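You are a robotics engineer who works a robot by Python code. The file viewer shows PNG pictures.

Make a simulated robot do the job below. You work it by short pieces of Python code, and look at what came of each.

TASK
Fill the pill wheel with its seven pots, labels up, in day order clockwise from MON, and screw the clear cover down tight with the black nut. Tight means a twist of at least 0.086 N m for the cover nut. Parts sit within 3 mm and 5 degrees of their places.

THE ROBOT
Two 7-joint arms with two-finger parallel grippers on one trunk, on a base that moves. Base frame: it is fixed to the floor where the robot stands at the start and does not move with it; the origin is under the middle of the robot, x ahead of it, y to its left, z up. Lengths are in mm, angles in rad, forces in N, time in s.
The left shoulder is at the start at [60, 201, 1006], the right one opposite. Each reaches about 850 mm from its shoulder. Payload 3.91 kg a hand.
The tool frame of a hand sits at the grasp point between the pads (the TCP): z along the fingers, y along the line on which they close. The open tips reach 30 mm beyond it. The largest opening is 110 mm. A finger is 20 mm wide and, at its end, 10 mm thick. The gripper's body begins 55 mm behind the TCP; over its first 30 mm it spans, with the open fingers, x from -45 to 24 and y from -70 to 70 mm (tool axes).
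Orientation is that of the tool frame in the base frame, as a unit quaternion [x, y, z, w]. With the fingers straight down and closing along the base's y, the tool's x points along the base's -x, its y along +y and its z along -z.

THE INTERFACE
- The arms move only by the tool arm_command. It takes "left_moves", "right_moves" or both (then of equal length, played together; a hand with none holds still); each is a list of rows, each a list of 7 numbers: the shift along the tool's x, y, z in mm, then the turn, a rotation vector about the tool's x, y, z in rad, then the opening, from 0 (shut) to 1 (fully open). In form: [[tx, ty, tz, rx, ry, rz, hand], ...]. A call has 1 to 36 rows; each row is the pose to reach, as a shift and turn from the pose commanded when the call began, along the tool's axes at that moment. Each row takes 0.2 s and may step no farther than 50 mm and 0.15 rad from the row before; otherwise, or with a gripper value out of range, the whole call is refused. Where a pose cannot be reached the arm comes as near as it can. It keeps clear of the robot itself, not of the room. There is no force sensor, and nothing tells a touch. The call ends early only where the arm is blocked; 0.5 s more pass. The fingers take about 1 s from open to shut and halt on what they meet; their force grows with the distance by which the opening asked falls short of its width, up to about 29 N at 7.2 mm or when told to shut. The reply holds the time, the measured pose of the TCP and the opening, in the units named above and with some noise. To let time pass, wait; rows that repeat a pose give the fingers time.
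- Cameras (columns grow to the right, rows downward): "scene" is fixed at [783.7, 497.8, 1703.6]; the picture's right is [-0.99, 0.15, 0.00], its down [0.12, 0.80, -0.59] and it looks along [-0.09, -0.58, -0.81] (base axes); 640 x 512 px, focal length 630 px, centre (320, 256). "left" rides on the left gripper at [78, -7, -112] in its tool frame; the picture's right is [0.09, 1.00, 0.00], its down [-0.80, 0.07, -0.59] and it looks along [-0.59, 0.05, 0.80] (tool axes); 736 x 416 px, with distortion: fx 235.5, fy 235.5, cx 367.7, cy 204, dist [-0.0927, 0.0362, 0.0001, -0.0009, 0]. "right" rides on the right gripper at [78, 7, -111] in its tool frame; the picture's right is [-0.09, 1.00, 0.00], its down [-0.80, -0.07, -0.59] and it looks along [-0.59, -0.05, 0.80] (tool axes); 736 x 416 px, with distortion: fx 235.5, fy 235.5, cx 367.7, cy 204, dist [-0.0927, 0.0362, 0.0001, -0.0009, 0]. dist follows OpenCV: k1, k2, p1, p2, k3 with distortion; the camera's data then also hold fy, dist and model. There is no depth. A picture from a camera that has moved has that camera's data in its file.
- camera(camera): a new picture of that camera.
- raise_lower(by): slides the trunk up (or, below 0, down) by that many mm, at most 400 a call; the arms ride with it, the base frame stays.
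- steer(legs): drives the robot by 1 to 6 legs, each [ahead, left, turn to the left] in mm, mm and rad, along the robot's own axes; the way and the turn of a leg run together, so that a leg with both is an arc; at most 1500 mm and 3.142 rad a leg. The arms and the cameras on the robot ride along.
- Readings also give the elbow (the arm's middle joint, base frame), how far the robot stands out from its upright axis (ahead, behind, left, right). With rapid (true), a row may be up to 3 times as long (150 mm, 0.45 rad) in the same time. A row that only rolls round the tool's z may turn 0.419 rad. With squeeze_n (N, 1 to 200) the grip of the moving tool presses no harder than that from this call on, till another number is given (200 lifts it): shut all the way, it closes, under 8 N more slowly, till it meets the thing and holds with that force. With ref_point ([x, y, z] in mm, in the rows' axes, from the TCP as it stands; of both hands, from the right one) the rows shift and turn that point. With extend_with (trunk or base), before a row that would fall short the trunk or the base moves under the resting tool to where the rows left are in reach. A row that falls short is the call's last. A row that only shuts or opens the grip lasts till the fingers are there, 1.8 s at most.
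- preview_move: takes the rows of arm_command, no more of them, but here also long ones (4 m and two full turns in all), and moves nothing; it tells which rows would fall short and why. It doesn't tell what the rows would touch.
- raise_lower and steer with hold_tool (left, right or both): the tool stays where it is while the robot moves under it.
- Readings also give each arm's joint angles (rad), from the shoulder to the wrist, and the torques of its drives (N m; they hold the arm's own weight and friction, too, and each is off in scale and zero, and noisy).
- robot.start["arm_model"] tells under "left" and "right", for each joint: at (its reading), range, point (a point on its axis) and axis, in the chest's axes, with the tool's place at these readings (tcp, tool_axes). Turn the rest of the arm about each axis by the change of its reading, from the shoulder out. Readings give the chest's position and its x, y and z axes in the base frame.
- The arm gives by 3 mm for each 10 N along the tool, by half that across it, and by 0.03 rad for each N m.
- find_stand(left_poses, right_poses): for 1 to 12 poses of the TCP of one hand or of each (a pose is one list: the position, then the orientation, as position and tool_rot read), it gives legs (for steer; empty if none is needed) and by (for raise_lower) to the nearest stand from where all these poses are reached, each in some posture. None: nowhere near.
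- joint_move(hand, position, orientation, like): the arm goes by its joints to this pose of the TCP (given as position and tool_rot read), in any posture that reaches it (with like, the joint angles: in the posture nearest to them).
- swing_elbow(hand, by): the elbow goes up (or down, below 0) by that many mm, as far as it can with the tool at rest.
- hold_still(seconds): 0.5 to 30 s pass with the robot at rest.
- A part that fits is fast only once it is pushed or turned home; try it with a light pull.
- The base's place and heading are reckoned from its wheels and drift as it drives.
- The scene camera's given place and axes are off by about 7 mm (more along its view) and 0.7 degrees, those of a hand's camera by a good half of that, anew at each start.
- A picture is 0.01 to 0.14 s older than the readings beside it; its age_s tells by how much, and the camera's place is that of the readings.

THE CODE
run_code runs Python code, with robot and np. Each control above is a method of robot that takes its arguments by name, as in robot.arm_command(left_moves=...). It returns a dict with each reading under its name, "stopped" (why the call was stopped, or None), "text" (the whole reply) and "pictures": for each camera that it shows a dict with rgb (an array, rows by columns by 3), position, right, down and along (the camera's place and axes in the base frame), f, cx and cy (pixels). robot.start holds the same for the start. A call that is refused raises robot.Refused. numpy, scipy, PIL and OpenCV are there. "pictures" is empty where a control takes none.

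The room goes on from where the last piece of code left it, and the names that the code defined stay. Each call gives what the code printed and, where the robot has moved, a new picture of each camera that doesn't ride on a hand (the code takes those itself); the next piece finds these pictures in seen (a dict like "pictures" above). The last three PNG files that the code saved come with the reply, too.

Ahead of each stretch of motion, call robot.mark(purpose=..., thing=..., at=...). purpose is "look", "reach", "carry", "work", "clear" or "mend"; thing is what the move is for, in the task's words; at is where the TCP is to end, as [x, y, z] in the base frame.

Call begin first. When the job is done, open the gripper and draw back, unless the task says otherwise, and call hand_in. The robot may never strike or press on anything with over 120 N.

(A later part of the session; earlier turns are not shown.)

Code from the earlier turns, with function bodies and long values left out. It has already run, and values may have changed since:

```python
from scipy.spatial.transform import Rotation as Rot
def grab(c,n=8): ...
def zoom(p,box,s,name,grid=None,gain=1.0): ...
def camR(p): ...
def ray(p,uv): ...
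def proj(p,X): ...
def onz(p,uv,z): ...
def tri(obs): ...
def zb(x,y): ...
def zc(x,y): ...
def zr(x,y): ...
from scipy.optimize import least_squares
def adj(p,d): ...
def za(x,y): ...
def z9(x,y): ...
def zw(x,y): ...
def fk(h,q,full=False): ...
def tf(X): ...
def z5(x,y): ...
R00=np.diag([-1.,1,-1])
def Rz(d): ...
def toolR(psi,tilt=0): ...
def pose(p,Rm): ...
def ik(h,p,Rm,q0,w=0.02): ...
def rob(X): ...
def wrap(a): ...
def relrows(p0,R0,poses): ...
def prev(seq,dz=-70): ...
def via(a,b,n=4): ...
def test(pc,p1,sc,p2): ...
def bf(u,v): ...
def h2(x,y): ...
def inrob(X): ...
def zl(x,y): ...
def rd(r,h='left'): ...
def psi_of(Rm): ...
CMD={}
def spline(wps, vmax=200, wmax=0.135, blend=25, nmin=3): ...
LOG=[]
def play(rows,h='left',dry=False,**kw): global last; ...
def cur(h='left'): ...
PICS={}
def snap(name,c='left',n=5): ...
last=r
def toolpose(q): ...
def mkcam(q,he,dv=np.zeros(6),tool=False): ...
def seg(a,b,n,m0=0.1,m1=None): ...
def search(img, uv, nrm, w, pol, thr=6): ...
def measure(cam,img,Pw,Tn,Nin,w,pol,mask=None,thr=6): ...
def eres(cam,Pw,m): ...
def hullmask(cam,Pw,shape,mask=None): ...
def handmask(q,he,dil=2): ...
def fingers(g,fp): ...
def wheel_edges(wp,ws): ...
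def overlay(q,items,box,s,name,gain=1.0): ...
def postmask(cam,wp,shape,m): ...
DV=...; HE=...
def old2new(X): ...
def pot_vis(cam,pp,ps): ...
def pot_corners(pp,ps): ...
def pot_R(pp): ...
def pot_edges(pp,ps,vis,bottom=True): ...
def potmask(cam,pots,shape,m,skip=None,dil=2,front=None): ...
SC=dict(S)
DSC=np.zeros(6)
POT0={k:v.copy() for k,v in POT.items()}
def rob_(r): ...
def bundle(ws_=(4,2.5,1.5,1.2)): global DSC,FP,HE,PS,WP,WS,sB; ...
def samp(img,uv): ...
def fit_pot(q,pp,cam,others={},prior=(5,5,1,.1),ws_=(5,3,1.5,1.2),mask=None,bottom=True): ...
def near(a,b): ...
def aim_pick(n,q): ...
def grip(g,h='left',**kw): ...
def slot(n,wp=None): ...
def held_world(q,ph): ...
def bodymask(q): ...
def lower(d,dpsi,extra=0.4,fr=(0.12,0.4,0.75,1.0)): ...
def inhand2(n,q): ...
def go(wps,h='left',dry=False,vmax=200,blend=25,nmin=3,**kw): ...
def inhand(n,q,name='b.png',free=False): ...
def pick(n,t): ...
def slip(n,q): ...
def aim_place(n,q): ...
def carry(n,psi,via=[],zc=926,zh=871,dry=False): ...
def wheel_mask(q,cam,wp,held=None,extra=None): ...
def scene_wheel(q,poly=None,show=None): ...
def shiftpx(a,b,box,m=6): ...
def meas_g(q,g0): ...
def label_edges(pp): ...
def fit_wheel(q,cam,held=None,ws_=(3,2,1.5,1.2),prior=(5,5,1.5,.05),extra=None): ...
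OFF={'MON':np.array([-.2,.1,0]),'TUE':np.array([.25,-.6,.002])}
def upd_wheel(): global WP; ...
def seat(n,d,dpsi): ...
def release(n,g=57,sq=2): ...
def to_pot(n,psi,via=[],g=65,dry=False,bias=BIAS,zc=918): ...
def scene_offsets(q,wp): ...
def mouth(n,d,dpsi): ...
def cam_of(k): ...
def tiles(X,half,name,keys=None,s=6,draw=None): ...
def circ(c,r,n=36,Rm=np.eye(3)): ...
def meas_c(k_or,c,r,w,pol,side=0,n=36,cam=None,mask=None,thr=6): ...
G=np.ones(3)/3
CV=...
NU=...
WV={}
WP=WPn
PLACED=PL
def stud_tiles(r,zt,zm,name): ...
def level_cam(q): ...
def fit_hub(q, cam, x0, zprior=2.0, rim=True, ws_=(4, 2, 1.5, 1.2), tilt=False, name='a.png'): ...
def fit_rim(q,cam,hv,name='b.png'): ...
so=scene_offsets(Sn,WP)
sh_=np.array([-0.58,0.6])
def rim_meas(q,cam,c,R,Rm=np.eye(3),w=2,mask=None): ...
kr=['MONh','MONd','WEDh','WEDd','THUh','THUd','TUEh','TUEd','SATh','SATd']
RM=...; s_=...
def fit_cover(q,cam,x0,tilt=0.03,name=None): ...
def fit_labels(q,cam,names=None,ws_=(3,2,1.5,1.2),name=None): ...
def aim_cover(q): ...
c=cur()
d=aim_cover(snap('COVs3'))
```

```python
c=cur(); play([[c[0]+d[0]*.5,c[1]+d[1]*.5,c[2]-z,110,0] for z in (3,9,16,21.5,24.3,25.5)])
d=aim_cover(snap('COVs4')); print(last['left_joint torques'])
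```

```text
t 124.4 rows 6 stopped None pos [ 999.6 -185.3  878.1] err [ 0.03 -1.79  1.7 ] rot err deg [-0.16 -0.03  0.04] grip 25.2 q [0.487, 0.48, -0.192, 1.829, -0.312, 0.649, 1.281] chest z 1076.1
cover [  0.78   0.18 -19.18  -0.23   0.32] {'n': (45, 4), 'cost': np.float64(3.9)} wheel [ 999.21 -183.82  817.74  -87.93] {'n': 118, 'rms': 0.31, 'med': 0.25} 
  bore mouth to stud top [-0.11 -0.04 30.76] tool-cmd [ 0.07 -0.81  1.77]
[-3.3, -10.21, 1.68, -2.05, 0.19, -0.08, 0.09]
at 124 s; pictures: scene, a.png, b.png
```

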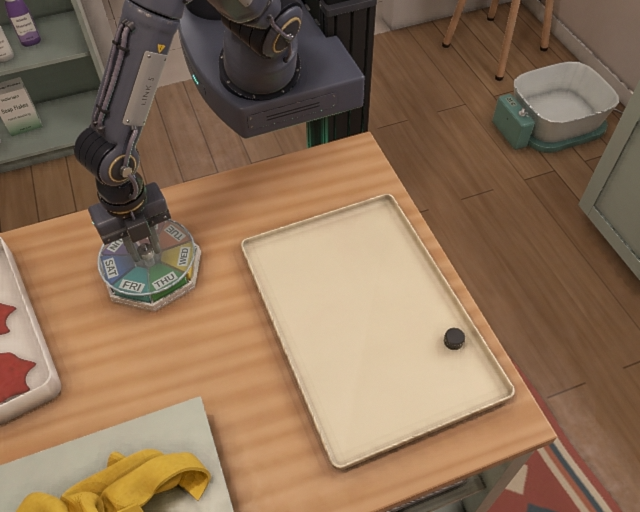

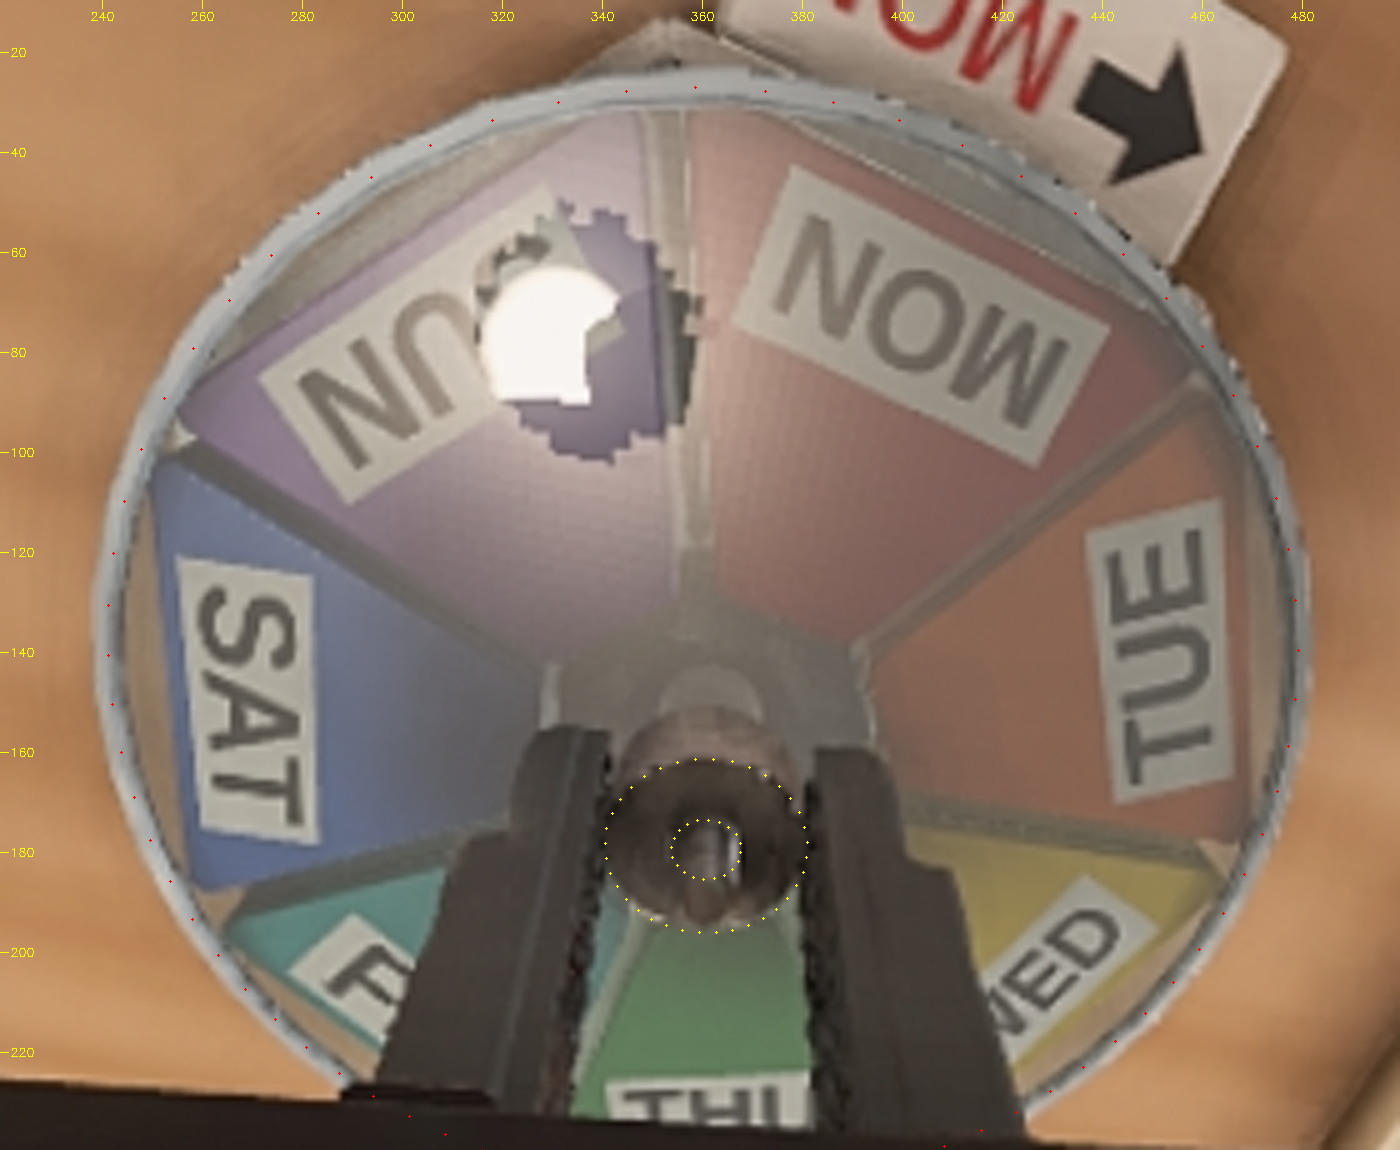

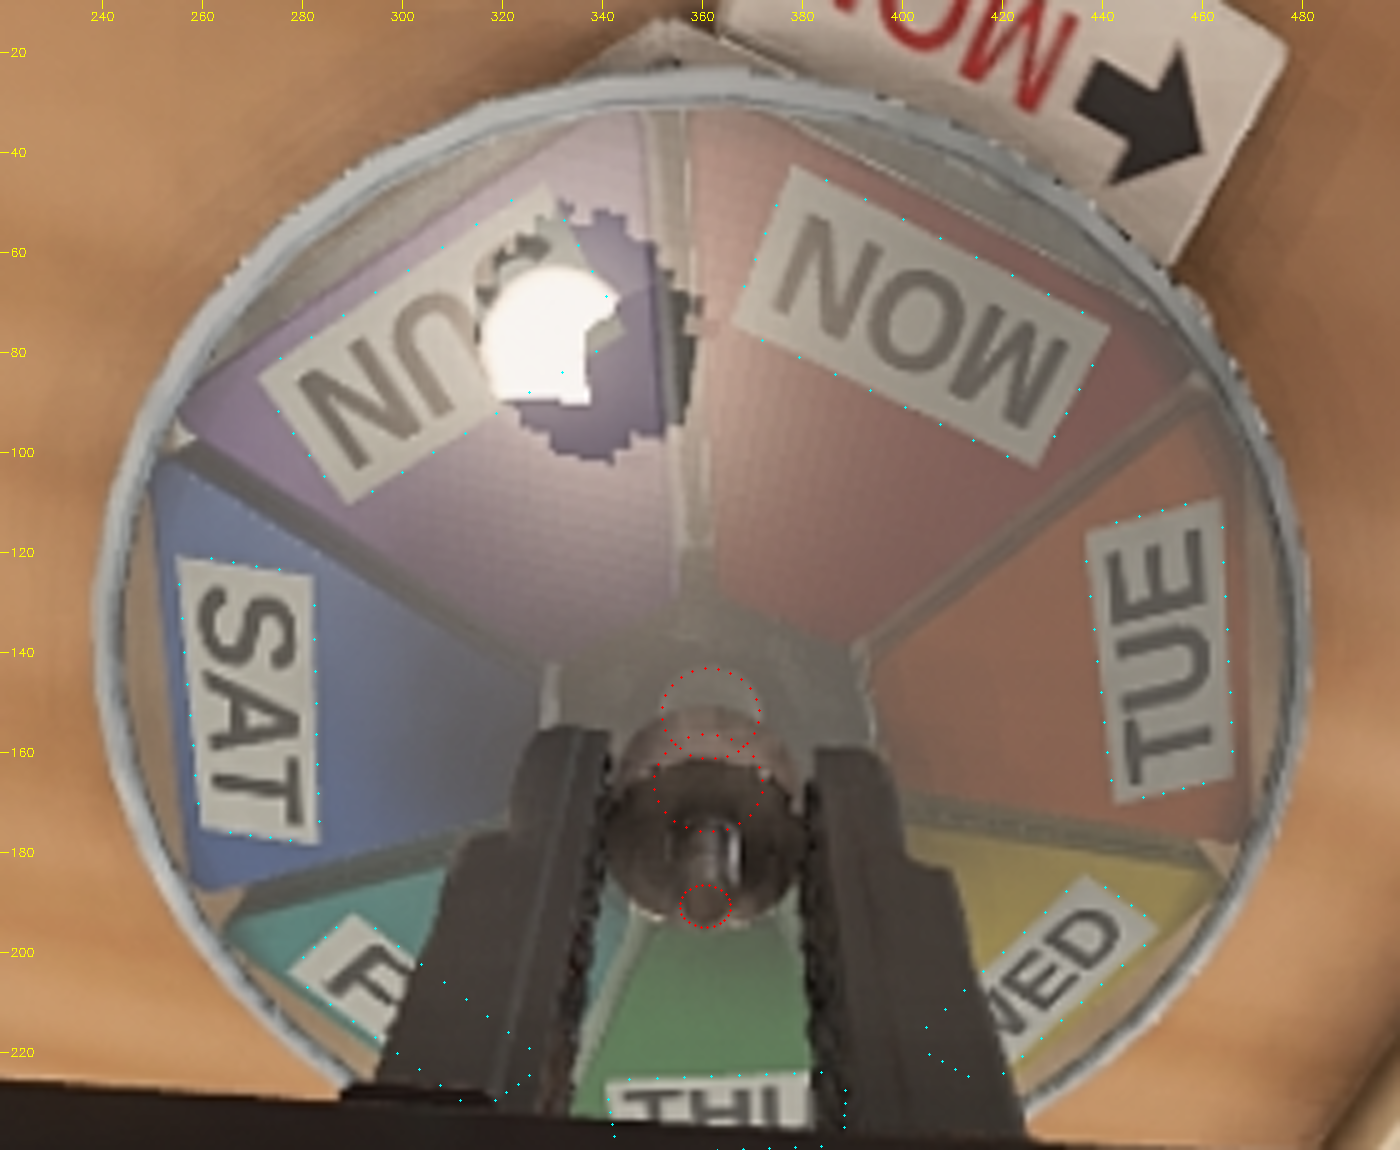

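```python
W0=np.array([996.86,-185.83,817.39,np.radians(-87.11)])
def towheel(X,w): return Rz(-np.degrees(w[3]))@(X-w[:3])
ca=mkcam(PICS['a1'],HE,DV['a1']); cl=mkcam(PICS['L1'],HE,DV['L1']); cs_=adj(SC,DSC)
for nm,a,l,s in [('arrow corner',(180+503/4-.5,130/4-.5),zl(318,342),zw(694,124)),('N corner',(180+320/4-.5,322/4-.5),zl(107,733),zw(372,178))]:
    X,e=tri([(ca,a),(cl,l),(cs_,s)]); print(nm,X,towheel(X,W0),e)
def tab_pts(w,r1,hw,zt,zb):
    o=[seg([80,-hw,zt],[r1,-hw,zt],8,0),seg([80,hw,zt],[r1,hw,zt],8,0),seg([r1,-hw,zt],[r1,hw,zt],16,0),seg([80,-hw,zb],[r1,-hw,zb],8,0),seg([80,hw,zb],[r1,hw,zb],8,0),seg([r1,-hw,zb],[r1,hw,zb],16,0)]
    return np.vstack([x[0] for x in o])@Rz(np.degrees(w[3])).T+w[:3]
Pt=tab_pts(W0,104,29,-3,-17.5)
overlay(PICS['L1'],[(proj(cl,Pt),(255,0,0))],(490,20,570,105),9,'a.png')
overlay(PICS['MONs3'],[(proj(mkcam(PICS['MONs3'],HE),tab_pts(WV['MONs3'],104,29,-3,-17.5)),(255,0,0))],(255,85,345,195),8,'b.png')
print('table z', tri([(mkcam(PICS['a1'],HE,DV['a1']),(207,2)),(cs_,(150,192.2))]))
```

```text
arrow corner [ 969.19 -294.83  813.64] [107.47 -33.13  -3.75] [array([-0.9,  0.1]), array([ 0.3, -0.4]), array([0.1, 0.3])]
N corner [1034.88 -291.92  813.25] [107.87  32.62  -4.14] [array([-0.3,  0.3]), array([ 0. , -0.2]), array([0.1, 0.1])]
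table z (array([1008.77, -352.58,  821.53]), [array([12.6, -4.8]), array([-5.7, -1.9])])
at 124 s; pictures: a.png, b.png
```

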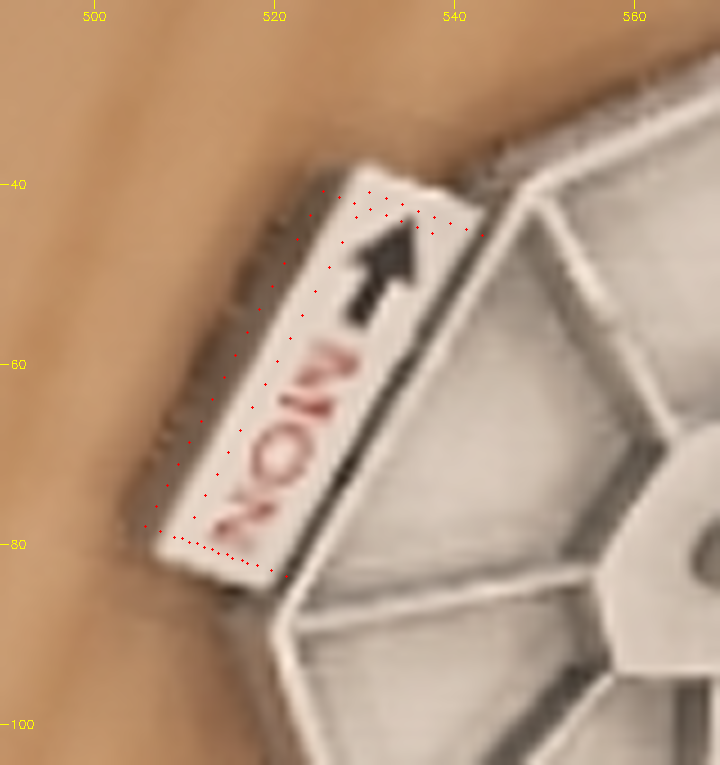

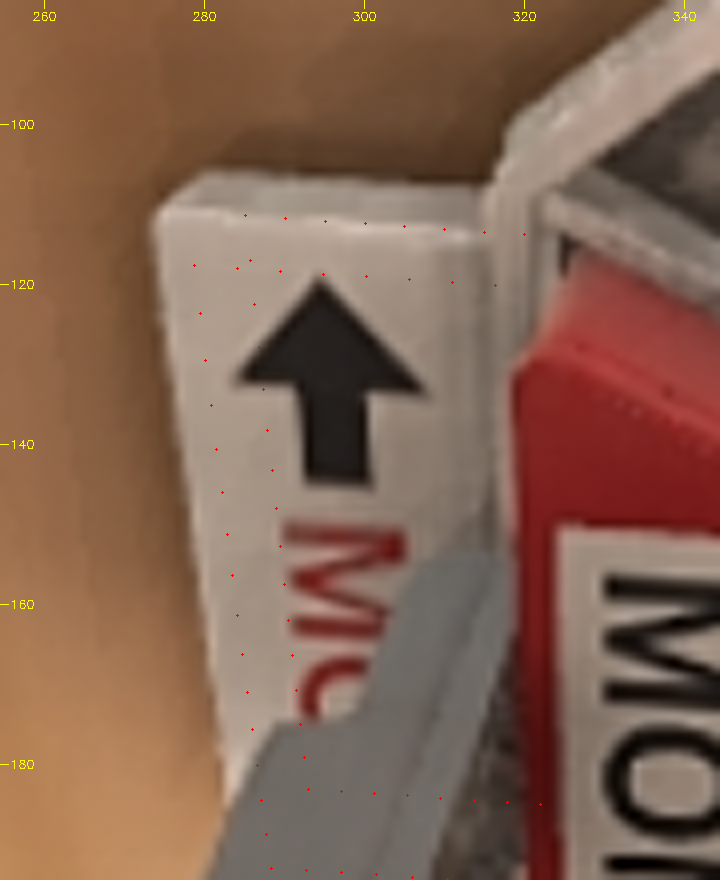

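```python
from scipy.spatial.transform import Slerp
c=cur(); robot.mark(purpose='clear',thing='clear cover',at=[float(c[0]),float(c[1]),925.])
grip(50)
q=snap('COVr'); d=aim_cover(q)
AL=50
def tab_pose(w,back=0):
    e=np.array([np.cos(w[3]),np.sin(w[3]),0]); Rm=toolR(np.degrees(w[3])+180,-AL); tip=np.r_[w[:2],811.]+94*e
    return tip-Rm[:,2]*(30+back),Rm
def ease(n):
    t=(np.arange(n)+.5)/n; ra=min(0.5,2.5/n); v=np.sin(np.minimum(1,np.minimum(t,1-t)/ra)*np.pi/2); return np.cumsum(v)/v.sum()
def right_rows(p1,R1,g,n,mid=None,delay=0):
    p0,R0_=CMD['right']['p'],CMD['right']['R']; sl=Slerp([0,1],Rot.from_matrix([R0_,R1])); mid=(p0+p1)/2 if mid is None else mid
    return [((1-s)**2*p0+2*s*(1-s)*mid+s*s*p1,sl(min(1,s)).as_matrix(),g/110) for s in np.r_[np.zeros(delay),ease(n-delay)]]
def play2(rows,rposes,dry=False,**kw):
    global last
    lp=[(w[:3],toolR(w[3]),w[4]/110) for w in rows] if rows is not None else None
    a=dict(right_moves=relrows(CMD['right']['p'],CMD['right']['R'],rposes))
    if lp: a['left_moves']=relrows(CMD['left']['p'],CMD['left']['R'],lp)
    if dry: return robot.preview_move(**a)['text']
    r=robot.arm_command(**a,**kw); last=r
    if lp: CMD['left']=dict(p=np.array(rows[-1][:3]),R=lp[-1][1],psi=rows[-1][3],g=rows[-1][4])
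    CMD['right']=dict(p=rposes[-1][0],R=rposes[-1][1],psi=0,g=rposes[-1][2]*110); LOG.append((CMD['left'],r))
    print('t',r['time'],'stopped',r['stopped'],'chest z',r['chest position'][2])
    for h in('left','right'):
        p,Rm=rd(r,h); print(h,p,'err',p-CMD[h]['p'],'rot err',np.degrees(Rot.from_matrix(Rm@CMD[h]['R'].T).as_rotvec()),'grip',r[h+'_grip_width'],'q',r[h+'_joint angles'],'elbow',r[h+'_elbow'])
    return r
c=cur(); T=np.r_[NU[:2],874]-[-1.0,-0.5,1.5]
a=np.array([c[0],c[1],930,110,50]); b=np.array([*T,190,50]); m=a+(b-a)*.78; m[2]=915
LR=spline([c,list(a),list(m),list(b)],blend=[20,60]); print(len(LR))
p1,R1_=tab_pose(WP,50); RR=right_rows(p1,R1_,88,len(LR),mid=p1-R1_[:,2]*150+[0,0,60],delay=1)
print(p1,R1_); print(play2(LR,RR,dry=True))
print(ik('right',Rz(-12.63)@(tab_pose(WP)[0]-np.array(last['chest position'])),Rz(-12.63)@R1_,np.array([-0.9,0.3,0,1.6,0,0,0])))
```

```text
t 125.2 rows 1 stopped None pos [1000.7 -184.3  876.6] err [ 1.13 -0.79  0.2 ] rot err deg [-0.19  0.13 -0.05] grip 50.0 q [0.487, 0.485, -0.194, 1.826, -0.312, 0.649, 1.283] chest z 1076.0
cover [  0.63   0.23 -17.89  -0.02  -0.08] {'n': (40, 9), 'cost': np.float64(8.0)} wheel [ 999.22 -183.56  817.26  -88.01] {'n': 106, 'rms': 0.31, 'med': 0.23} 
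  bore mouth to stud top [-0.52  0.12 30.87] tool-cmd [ 0.67 -0.6  -0.12]
17
[1004.27 -339.01  862.42] [[ 0.02 -1.   -0.02]
 [-0.64 -0.03  0.77]
 [-0.77  0.   -0.64]]
every row is in reach
(array([-0.89,  1.38,  0.  ,  1.5 , -0.7 , -0.31,  0.2 ]), np.float64(1.319473170953721e-10))
at 125 s; pictures: scene, a.png, b.png
```

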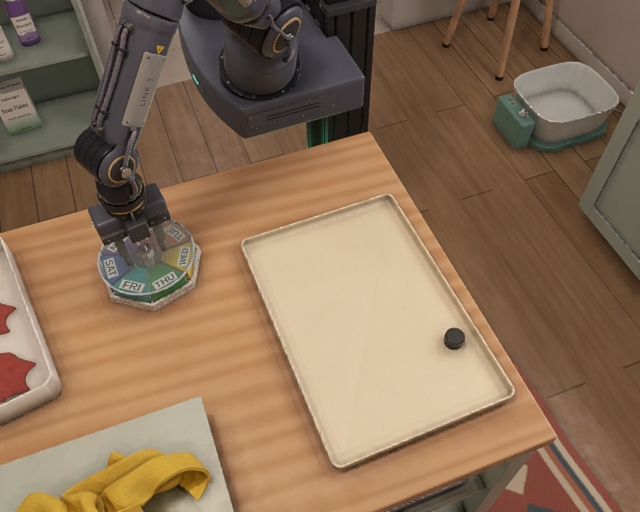

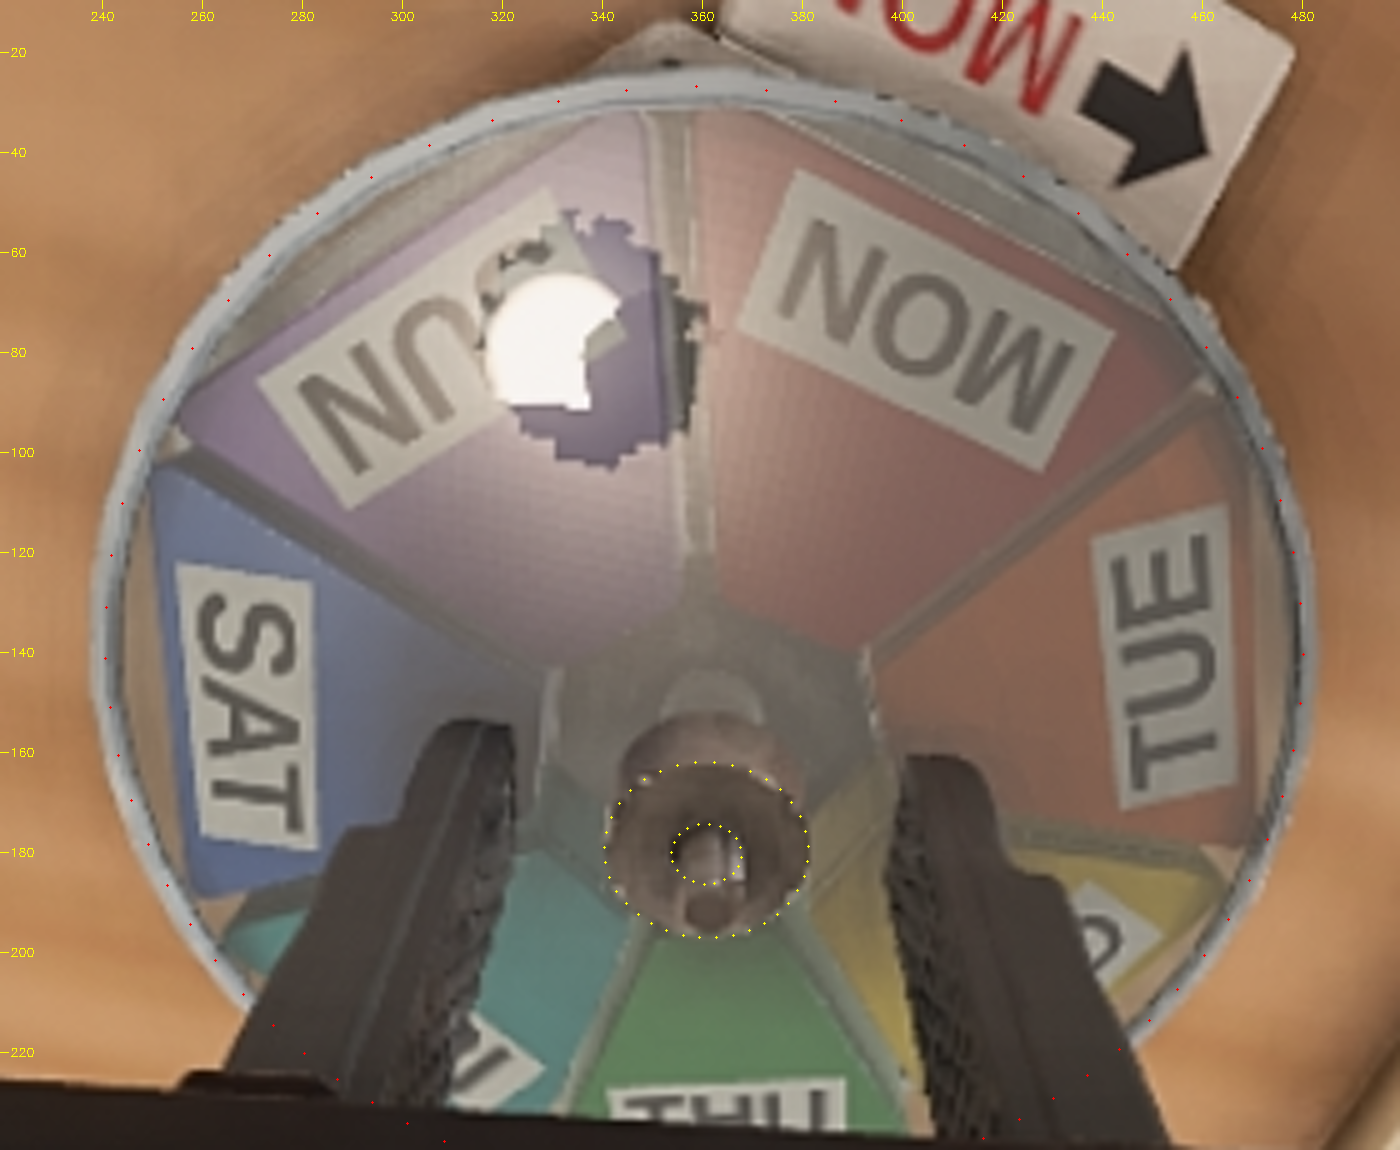

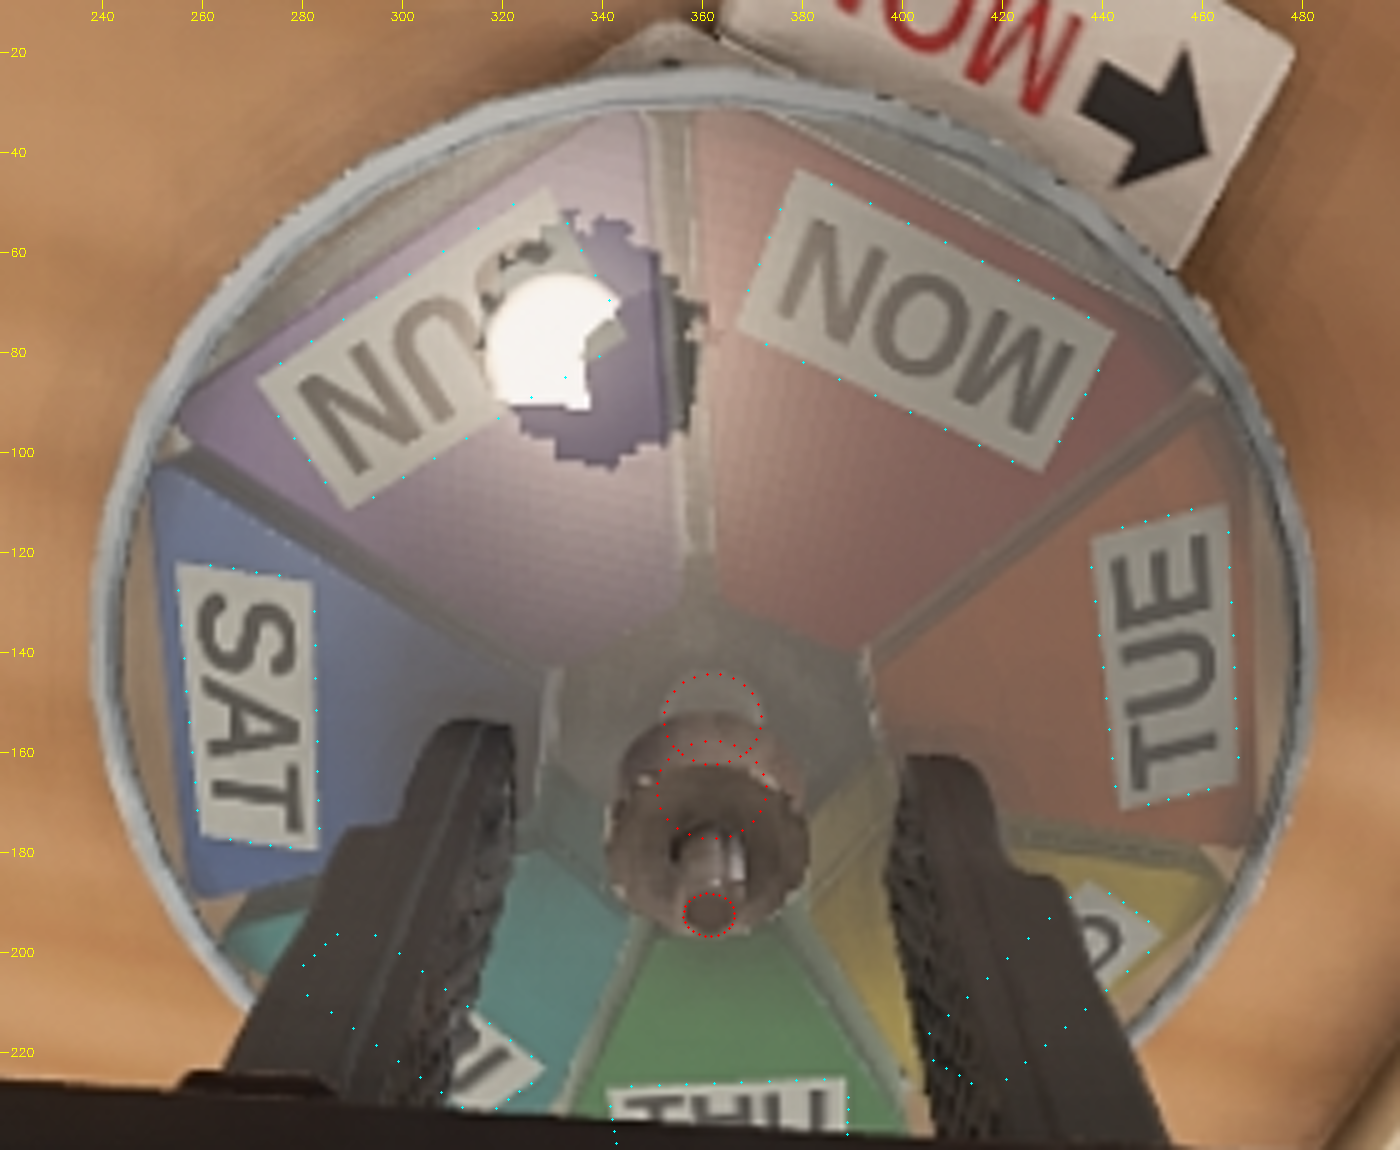

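```python
LR=spline([c,list(a),list(m),list(b)],blend=[20,60],vmax=170)
RR=right_rows(p1,R1_,88,len(LR),mid=p1-R1_[:,2]*170+[30,-40,70],delay=0)
print(len(LR),max(np.linalg.norm(x[0]-y[0]) for x,y in zip(RR[:-1],RR[1:])),max(Rot.from_matrix(x[1].T@y[1]).magnitude() for x,y in zip(RR[:-1],RR[1:])))
tx=play2(LR,RR,dry=True); print(tx)
if 'every row' in tx:
    robot.mark(purpose='reach',thing='black nut (left hand) and MON tab of the pill wheel (right hand)',at=[float(NU[0]),float(NU[1]),836.])
    play2(LR,RR)
    q=snap('NUTh'); qr=snap('TABh','right',8); Sn=grab('scene',8)
    zoom(q,(260,70,460,240),5,'a.png',20); zoom(qr,(150,0,600,260),3,'b.png',20,.9); zoom(Sn,(70,110,260,330),5,'c.png',20)
```

```text
19 38.12867467219709 0.09250556397002001
every row is in reach
t 130.2 stopped None chest z 1076.0
left [518.4  40.9 875. ] err [ 0.38 -2.15  2.5 ] rot err [-0.23 -0.02  0.21] grip 50.0 q [1.574, 0.806, -0.445, 0.93, 0.45, 1.136, 1.131] elbow [679.1, -194.0, 1215.1]
right [1001.9 -339.2  864.8] err [-2.37 -0.19  2.38] rot err [-0.13 -0.1  -0.07] grip 88.2 q [-1.049, 1.25, -0.23, 1.693, -0.824, -0.471, 0.483] elbow [944.5, -632.4, 1271.2]
at 130 s; pictures: scene, a.png, b.png, c.png
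```

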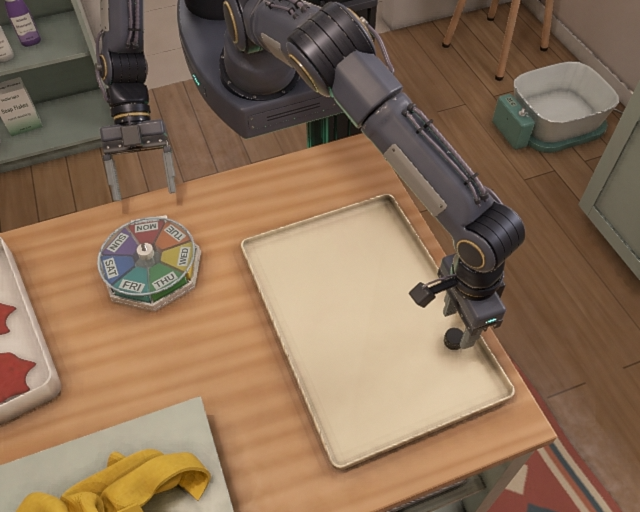

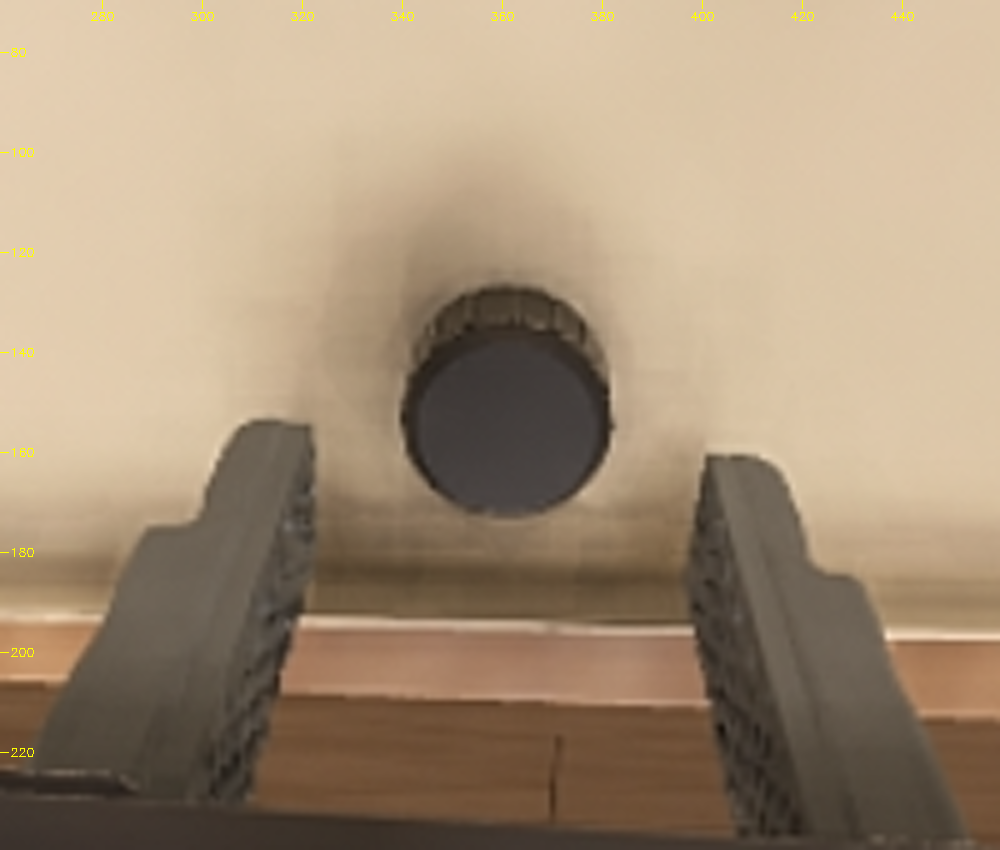

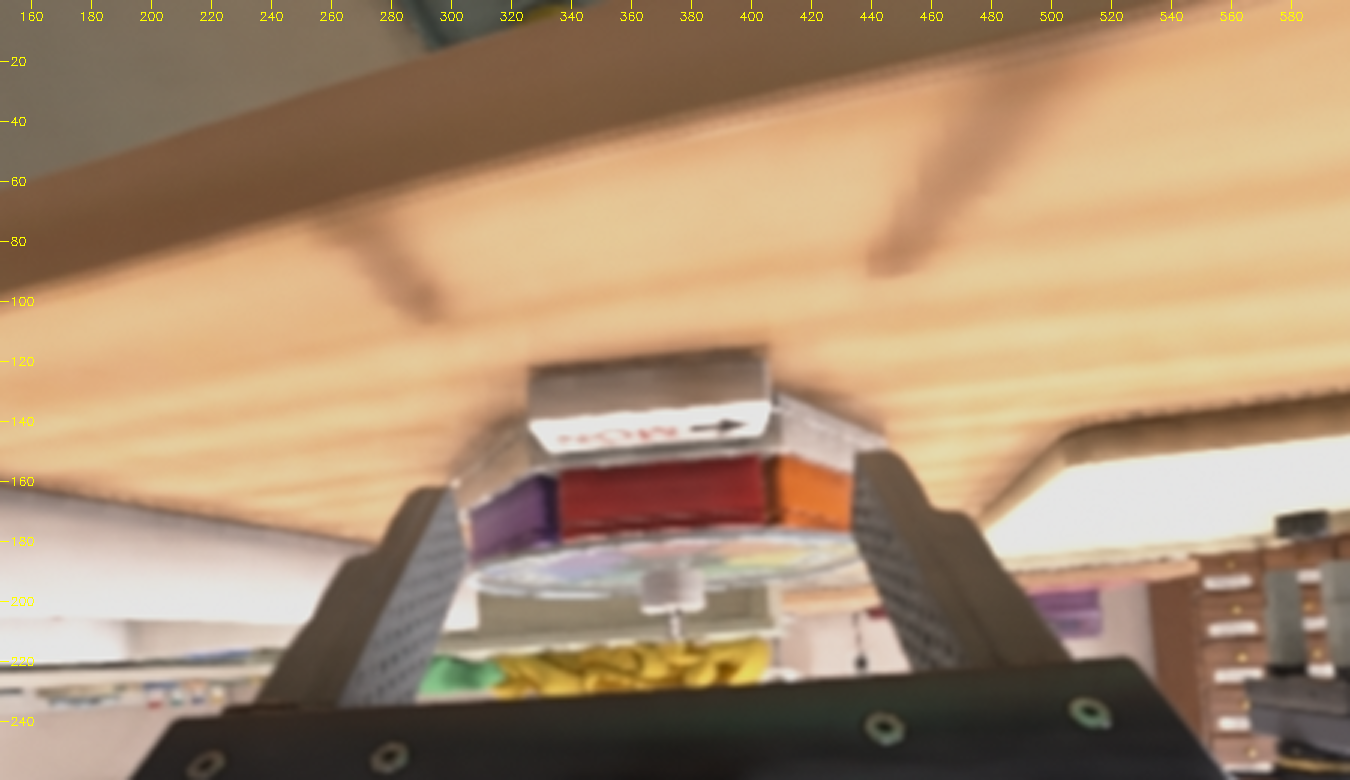

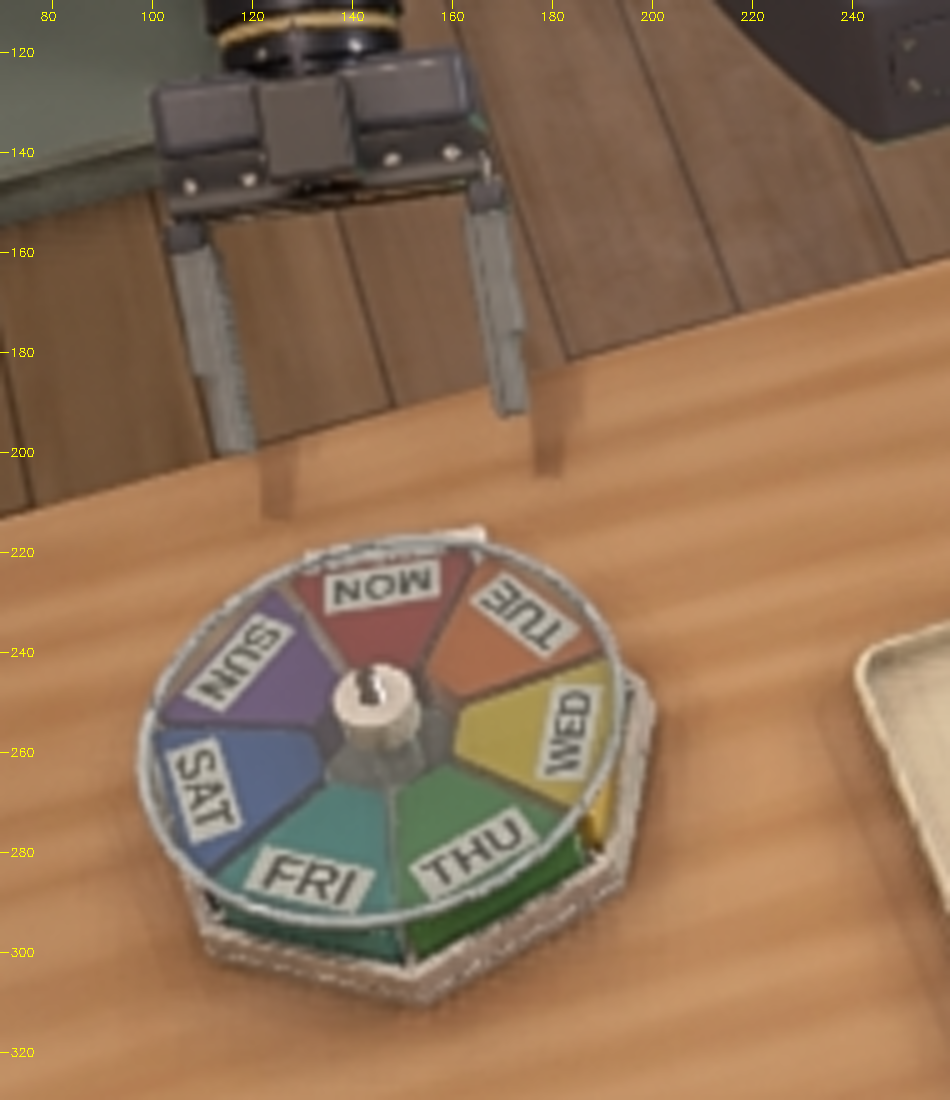

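```python
so=scene_offsets(Sn,WP); print('wheel shift',np.mean([so[k]-OFF[k] for k in so],0)*[1,1,57.3])
# right camera: mount from its fingertips, then pose from the wheel
qr=PICS['TABh']; tp,tR=qr['tp'],qr['tR']
def z3(x,y): return (150+x/3-.5,y/3-.5)
fcr=[([9.6,-44.3,30],z3(449,487)),([-9.6,-44.3,30],z3(466,557)),([9.6,44.3,30],z3(854,450)),([-9.6,44.3,30],z3(852,522))]
Wm=Rz(np.degrees(WP[3])); wpts=[([107,33,-17.4],z3(528,367)),([107,-33,-17.4],z3(768,346)),([107,33,-4],z3(528,420)),([107,-33,-4],z3(772,400)),([0,0,54.5],z3(676,641))]
def f(v):
    c=adj(qr,v[:6]); return np.r_[np.ravel([(proj(c,tp+tR@a)[0]-b)/.6 for a,b in fcr]),np.ravel([(proj(c,WP[:3]+v[6:9]+Wm@a)[0]-b)/.6 for a,b in wpts]),v[:6]/[3,3,3,.006,.006,.006],v[6:9]/3]
s_=least_squares(f,np.zeros(9),x_scale=[1,1,1,.002,.002,.002,1,1,1]); dRc=s_.x; print(dRc*[1,1,1,57.3,57.3,57.3,1,1,1],s_.cost,s_.fun[:18].round(1))
cs_=adj(SC,DSC)
overlay(Sn,[(proj(cs_,[tp+tR@np.array([x,s*y,30]) for x in(-9.6,9.6) for s in(-1,1) for y in(44.2,53.5)]),(255,0,0))],(100,175,190,215),14,'c.png')
# nut shape from all views
NS=np.array([16.,802.5,819.3,14.3,821.]); nxy=NU[:2].copy(); DV['NUTh']=np.zeros(6)
def nut_parts(c,ns): return [circ([c[0],c[1],c[2]+ns[1]-802.5],ns[0]),circ([c[0],c[1],c[2]+ns[2]-802.5],ns[0]),circ([c[0],c[1],c[2]+ns[4]-802.5],ns[3])]
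def nut_meas(q,cam,c,ns,w,mask):
    ms=[]
    for j,(P_,T_,E_) in enumerate(nut_parts(c,ns)):
        w_=cam['position']-P_; sl=np.sum(w_*E_,1)/np.abs(w_[:,2]); k=(ns[0]-ns[3])/(ns[4]-ns[2])
        m=measure(cam,q['rgb'],P_,T_,E_,w if j<2 else min(w,1.5),-G if j<2 else G*0+np.where(sl[:,None]<-k,-G,G),mask,12 if j<2 else 2.5)
        m['ok']&=[sl>0.1,(sl<-0.03)&(sl>-k),(sl<-k)|(sl>0.1)][j]; ms.append(m)
    return ms
kn=['TUEh','TUEd','FRIh','FRId','SATh','SATd','NUTh']
for w in(3,2,1.5):
    it={k:nut_meas(PICS[k],cam_of(k),[*nxy,802.5],NS,w,handmask(PICS[k],HE,1)) for k in kn}
    def f(v):
        r=[eres(mkcam(PICS[k],HE,DV[k]+np.r_[v[7+3*i:10+3*i],0,0,0]),p[0],m) for i,k in enumerate(kn) for p,m in zip(nut_parts([v[0],v[1],802.5],v[2:7]),it[k])]
        return np.r_[rob_(np.concatenate(r)/.5),v[7:]/.5,(v[3]-802.5)/.2]
    s_=least_squares(f,np.r_[nxy,NS,np.zeros(21)]); nxy,NS=s_.x[:2],s_.x[2:7]
    for i,k in enumerate(kn): DV[k][:3]+=s_.x[7+3*i:10+3*i]*(0.5 if w>1.5 else 1)
print(nxy,NS,s_.cost,len(s_.fun),DV['NUTh'])
tiles(np.r_[nxy,812],38,'b.png',kn,s=5,draw=lambda c:[(proj(c,p[0]),col) for p,col in zip(nut_parts([*nxy,802.5],NS),[(255,0,0),(0,255,0),(0,200,255)])])
```

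```text
wheel shift [ 0.06 -0.18  0.22]
[ 1.71  3.23  5.43  0.17  0.11  0.33 -2.14  1.73 -0.54] 20.868293376071758 [-0.5 -1.9  1.7  0.3  0.5 -0.8 -1.5  2.7 -1.7  2.3  0.6  1.4 -0.3 -0.8  1.  -1.8  0.4 -1.5]
code19:34: RuntimeWarning: invalid value encountered in cast
  if mask is not None: ok&=~mask[np.clip(uv[:,1].round().astype(int),0,H-1),np.clip(uv[:,0].round().astype(int),0,W-1)]
[517.15  42.27] [-1.13e+12  8.02e+02  2.16e+11  1.36e+01  8.21e+02] 39.14623629724887 209 [-0.64  0.7   0.46  0.    0.    0.  ]
at 130 s; pictures: c.png, b.png
```

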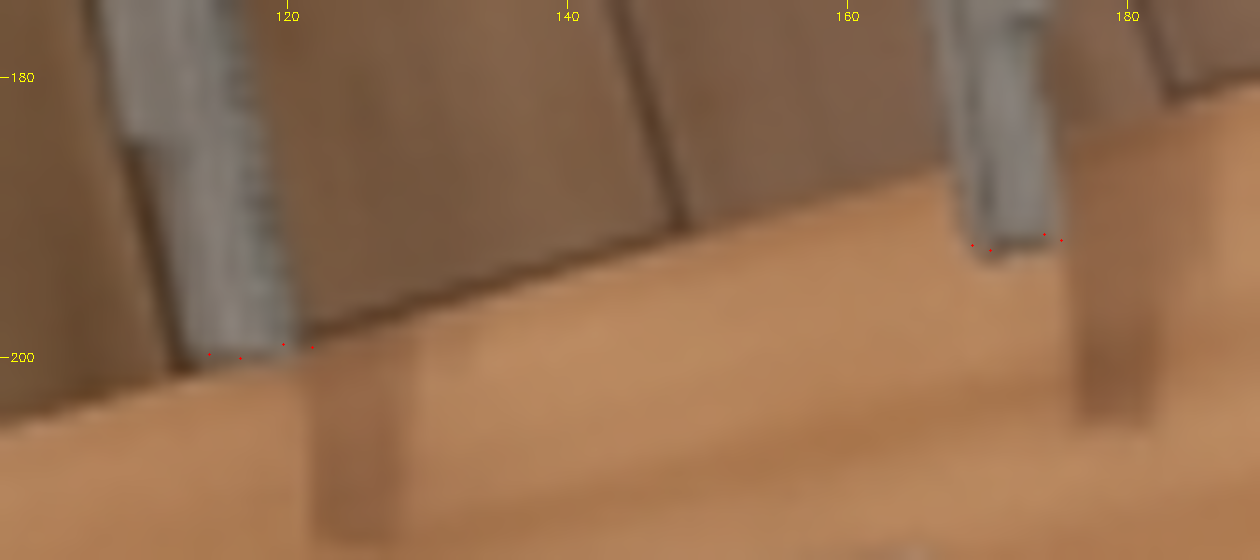

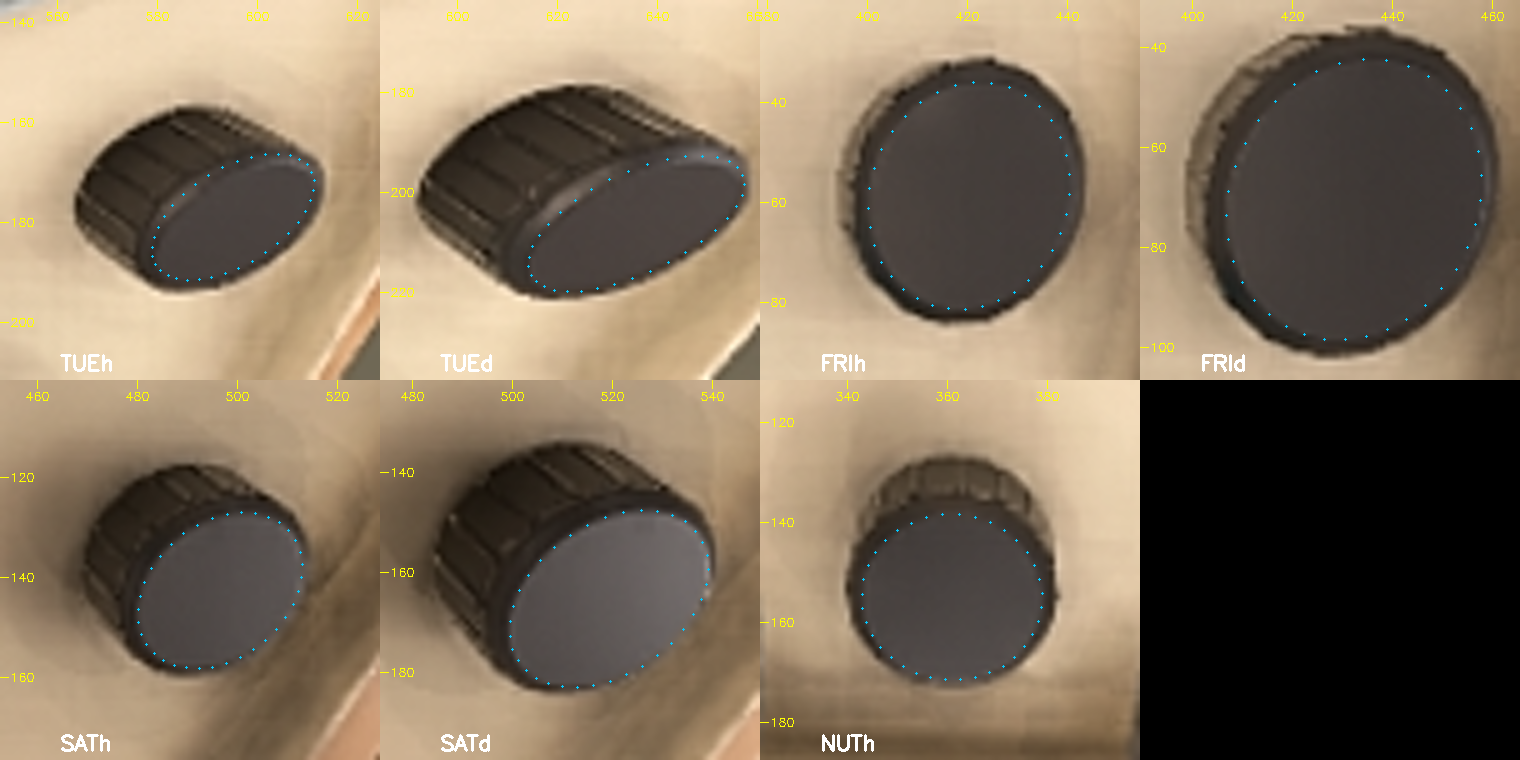

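```python
NS=np.array([15.8,802.5,819.3,13.8,821.]); nxy=np.array([517.15,42.3])
for k in ['TUEh','TUEd','FRIh','FRId','SATh','SATd']:
    n=k[:3]; q=PICS[k]; pp,info,vis=fit_pot(q,POT0[n],mkcam(q,HE),ws_=(3,1.5,1.2)); DV[k]=np.r_[(POT0[n][:3]-pp[:3])*0.6,0,0,0]
DV['NUTh']=np.zeros(6)
def nut_meas(q,cam,c,ns,w,mask):
    ms=[]
    for j,(P_,T_,E_) in enumerate(nut_parts(c,ns)):
        w_=cam['position']-P_; sl=np.sum(w_*E_,1)/np.abs(w_[:,2]); k=(ns[0]-ns[3])/(ns[4]-ns[2])
        m=measure(cam,q['rgb'],P_,T_,E_,w if j<2 else min(w,1.5),G if j<2 else np.where(sl[:,None]<-k,G,-G),mask,10 if j<2 else 2.5)
        m['ok']&=[sl>0.1,(sl<-0.03)&(sl>-k),(sl<-k)|(sl>0.1)][j]; ms.append(m)
    return ms
for w in(3,2,1.5):
    it={k:nut_meas(PICS[k],cam_of(k),[*nxy,802.5],NS,w,handmask(PICS[k],HE,1)) for k in kn}
    def f(v):
        r=[eres(mkcam(PICS[k],HE,DV[k]+np.r_[v[7+3*i:10+3*i],0,0,0]),p[0],m) for i,k in enumerate(kn) for p,m in zip(nut_parts([v[0],v[1],802.5],v[2:7]),it[k])]
        return np.r_[rob_(np.concatenate(r)/.5),v[7:]/.5,(v[2:7]-[15.8,802.5,819.3,13.8,821])/[1,.2,1.5,1,1.5]]
    s_=least_squares(f,np.r_[nxy,NS,np.zeros(21)]); nxy,NS=s_.x[:2],s_.x[2:7]
    for i,k in enumerate(kn): DV[k][:3]+=s_.x[7+3*i:10+3*i]*(0.5 if w>1.5 else 1)
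print(nxy,NS,s_.cost,len(s_.fun),DV['NUTh'])
tiles(np.r_[nxy,812],38,'b.png',kn,s=5,draw=lambda c:[(proj(c,p[0]),col) for p,col in zip(nut_parts([*nxy,802.5],NS),[(255,0,0),(0,255,0),(0,200,255)])])
def fit_nut(q,cam,c0,zprior=2.,name='a.png',mask=None):
    c0=np.array(c0,float); v=c0.copy(); pr_=np.array([5,5,zprior]); mask=handmask(q,HE,1) if mask is None else mask
    for w in(4,2.5,1.5,1.2):
        ms=nut_meas(q,cam,v,NS,w,mask)
        s=least_squares(lambda v:np.r_[rob_(np.concatenate([eres(cam,p[0],m) for p,m in zip(nut_parts(v,NS),ms)])/max(.4,w/4)),(v-c0)/pr_],v,x_scale=pr_); v=s.x
    e=np.concatenate([eres(cam,p[0],m) for p,m in zip(nut_parts(v,NS),ms)]); u=proj(cam,v+[0,0,9])[0].astype(int)
    if name: overlay(q,[(proj(cam,p[0]),col) for p,col in zip(nut_parts(v,NS),[(255,0,0),(0,255,0),(0,200,255)])],(u[0]-70,max(0,u[1]-55),u[0]+70,u[1]+45),7,name,1.3)
    return v,dict(n=len(e),rms=round(float(np.sqrt(np.mean(e**2))),2))
q=PICS['NUTh']; v,info=fit_nut(q,mkcam(q,HE),[*nxy,802.5],.6); print(v,info,q['T'][0])
```

```text
[517.24  42.47] [ 15.9  802.49 819.89  13.74 822.2 ] 25.69008501702769 316 [-0.71  0.79  0.32  0.    0.    0.  ]
[518.    41.68 802.3 ] {'n': 46, 'rms': 0.3} [517.98  41.53 874.16]
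at 130 s; pictures: b.png, a.png
```

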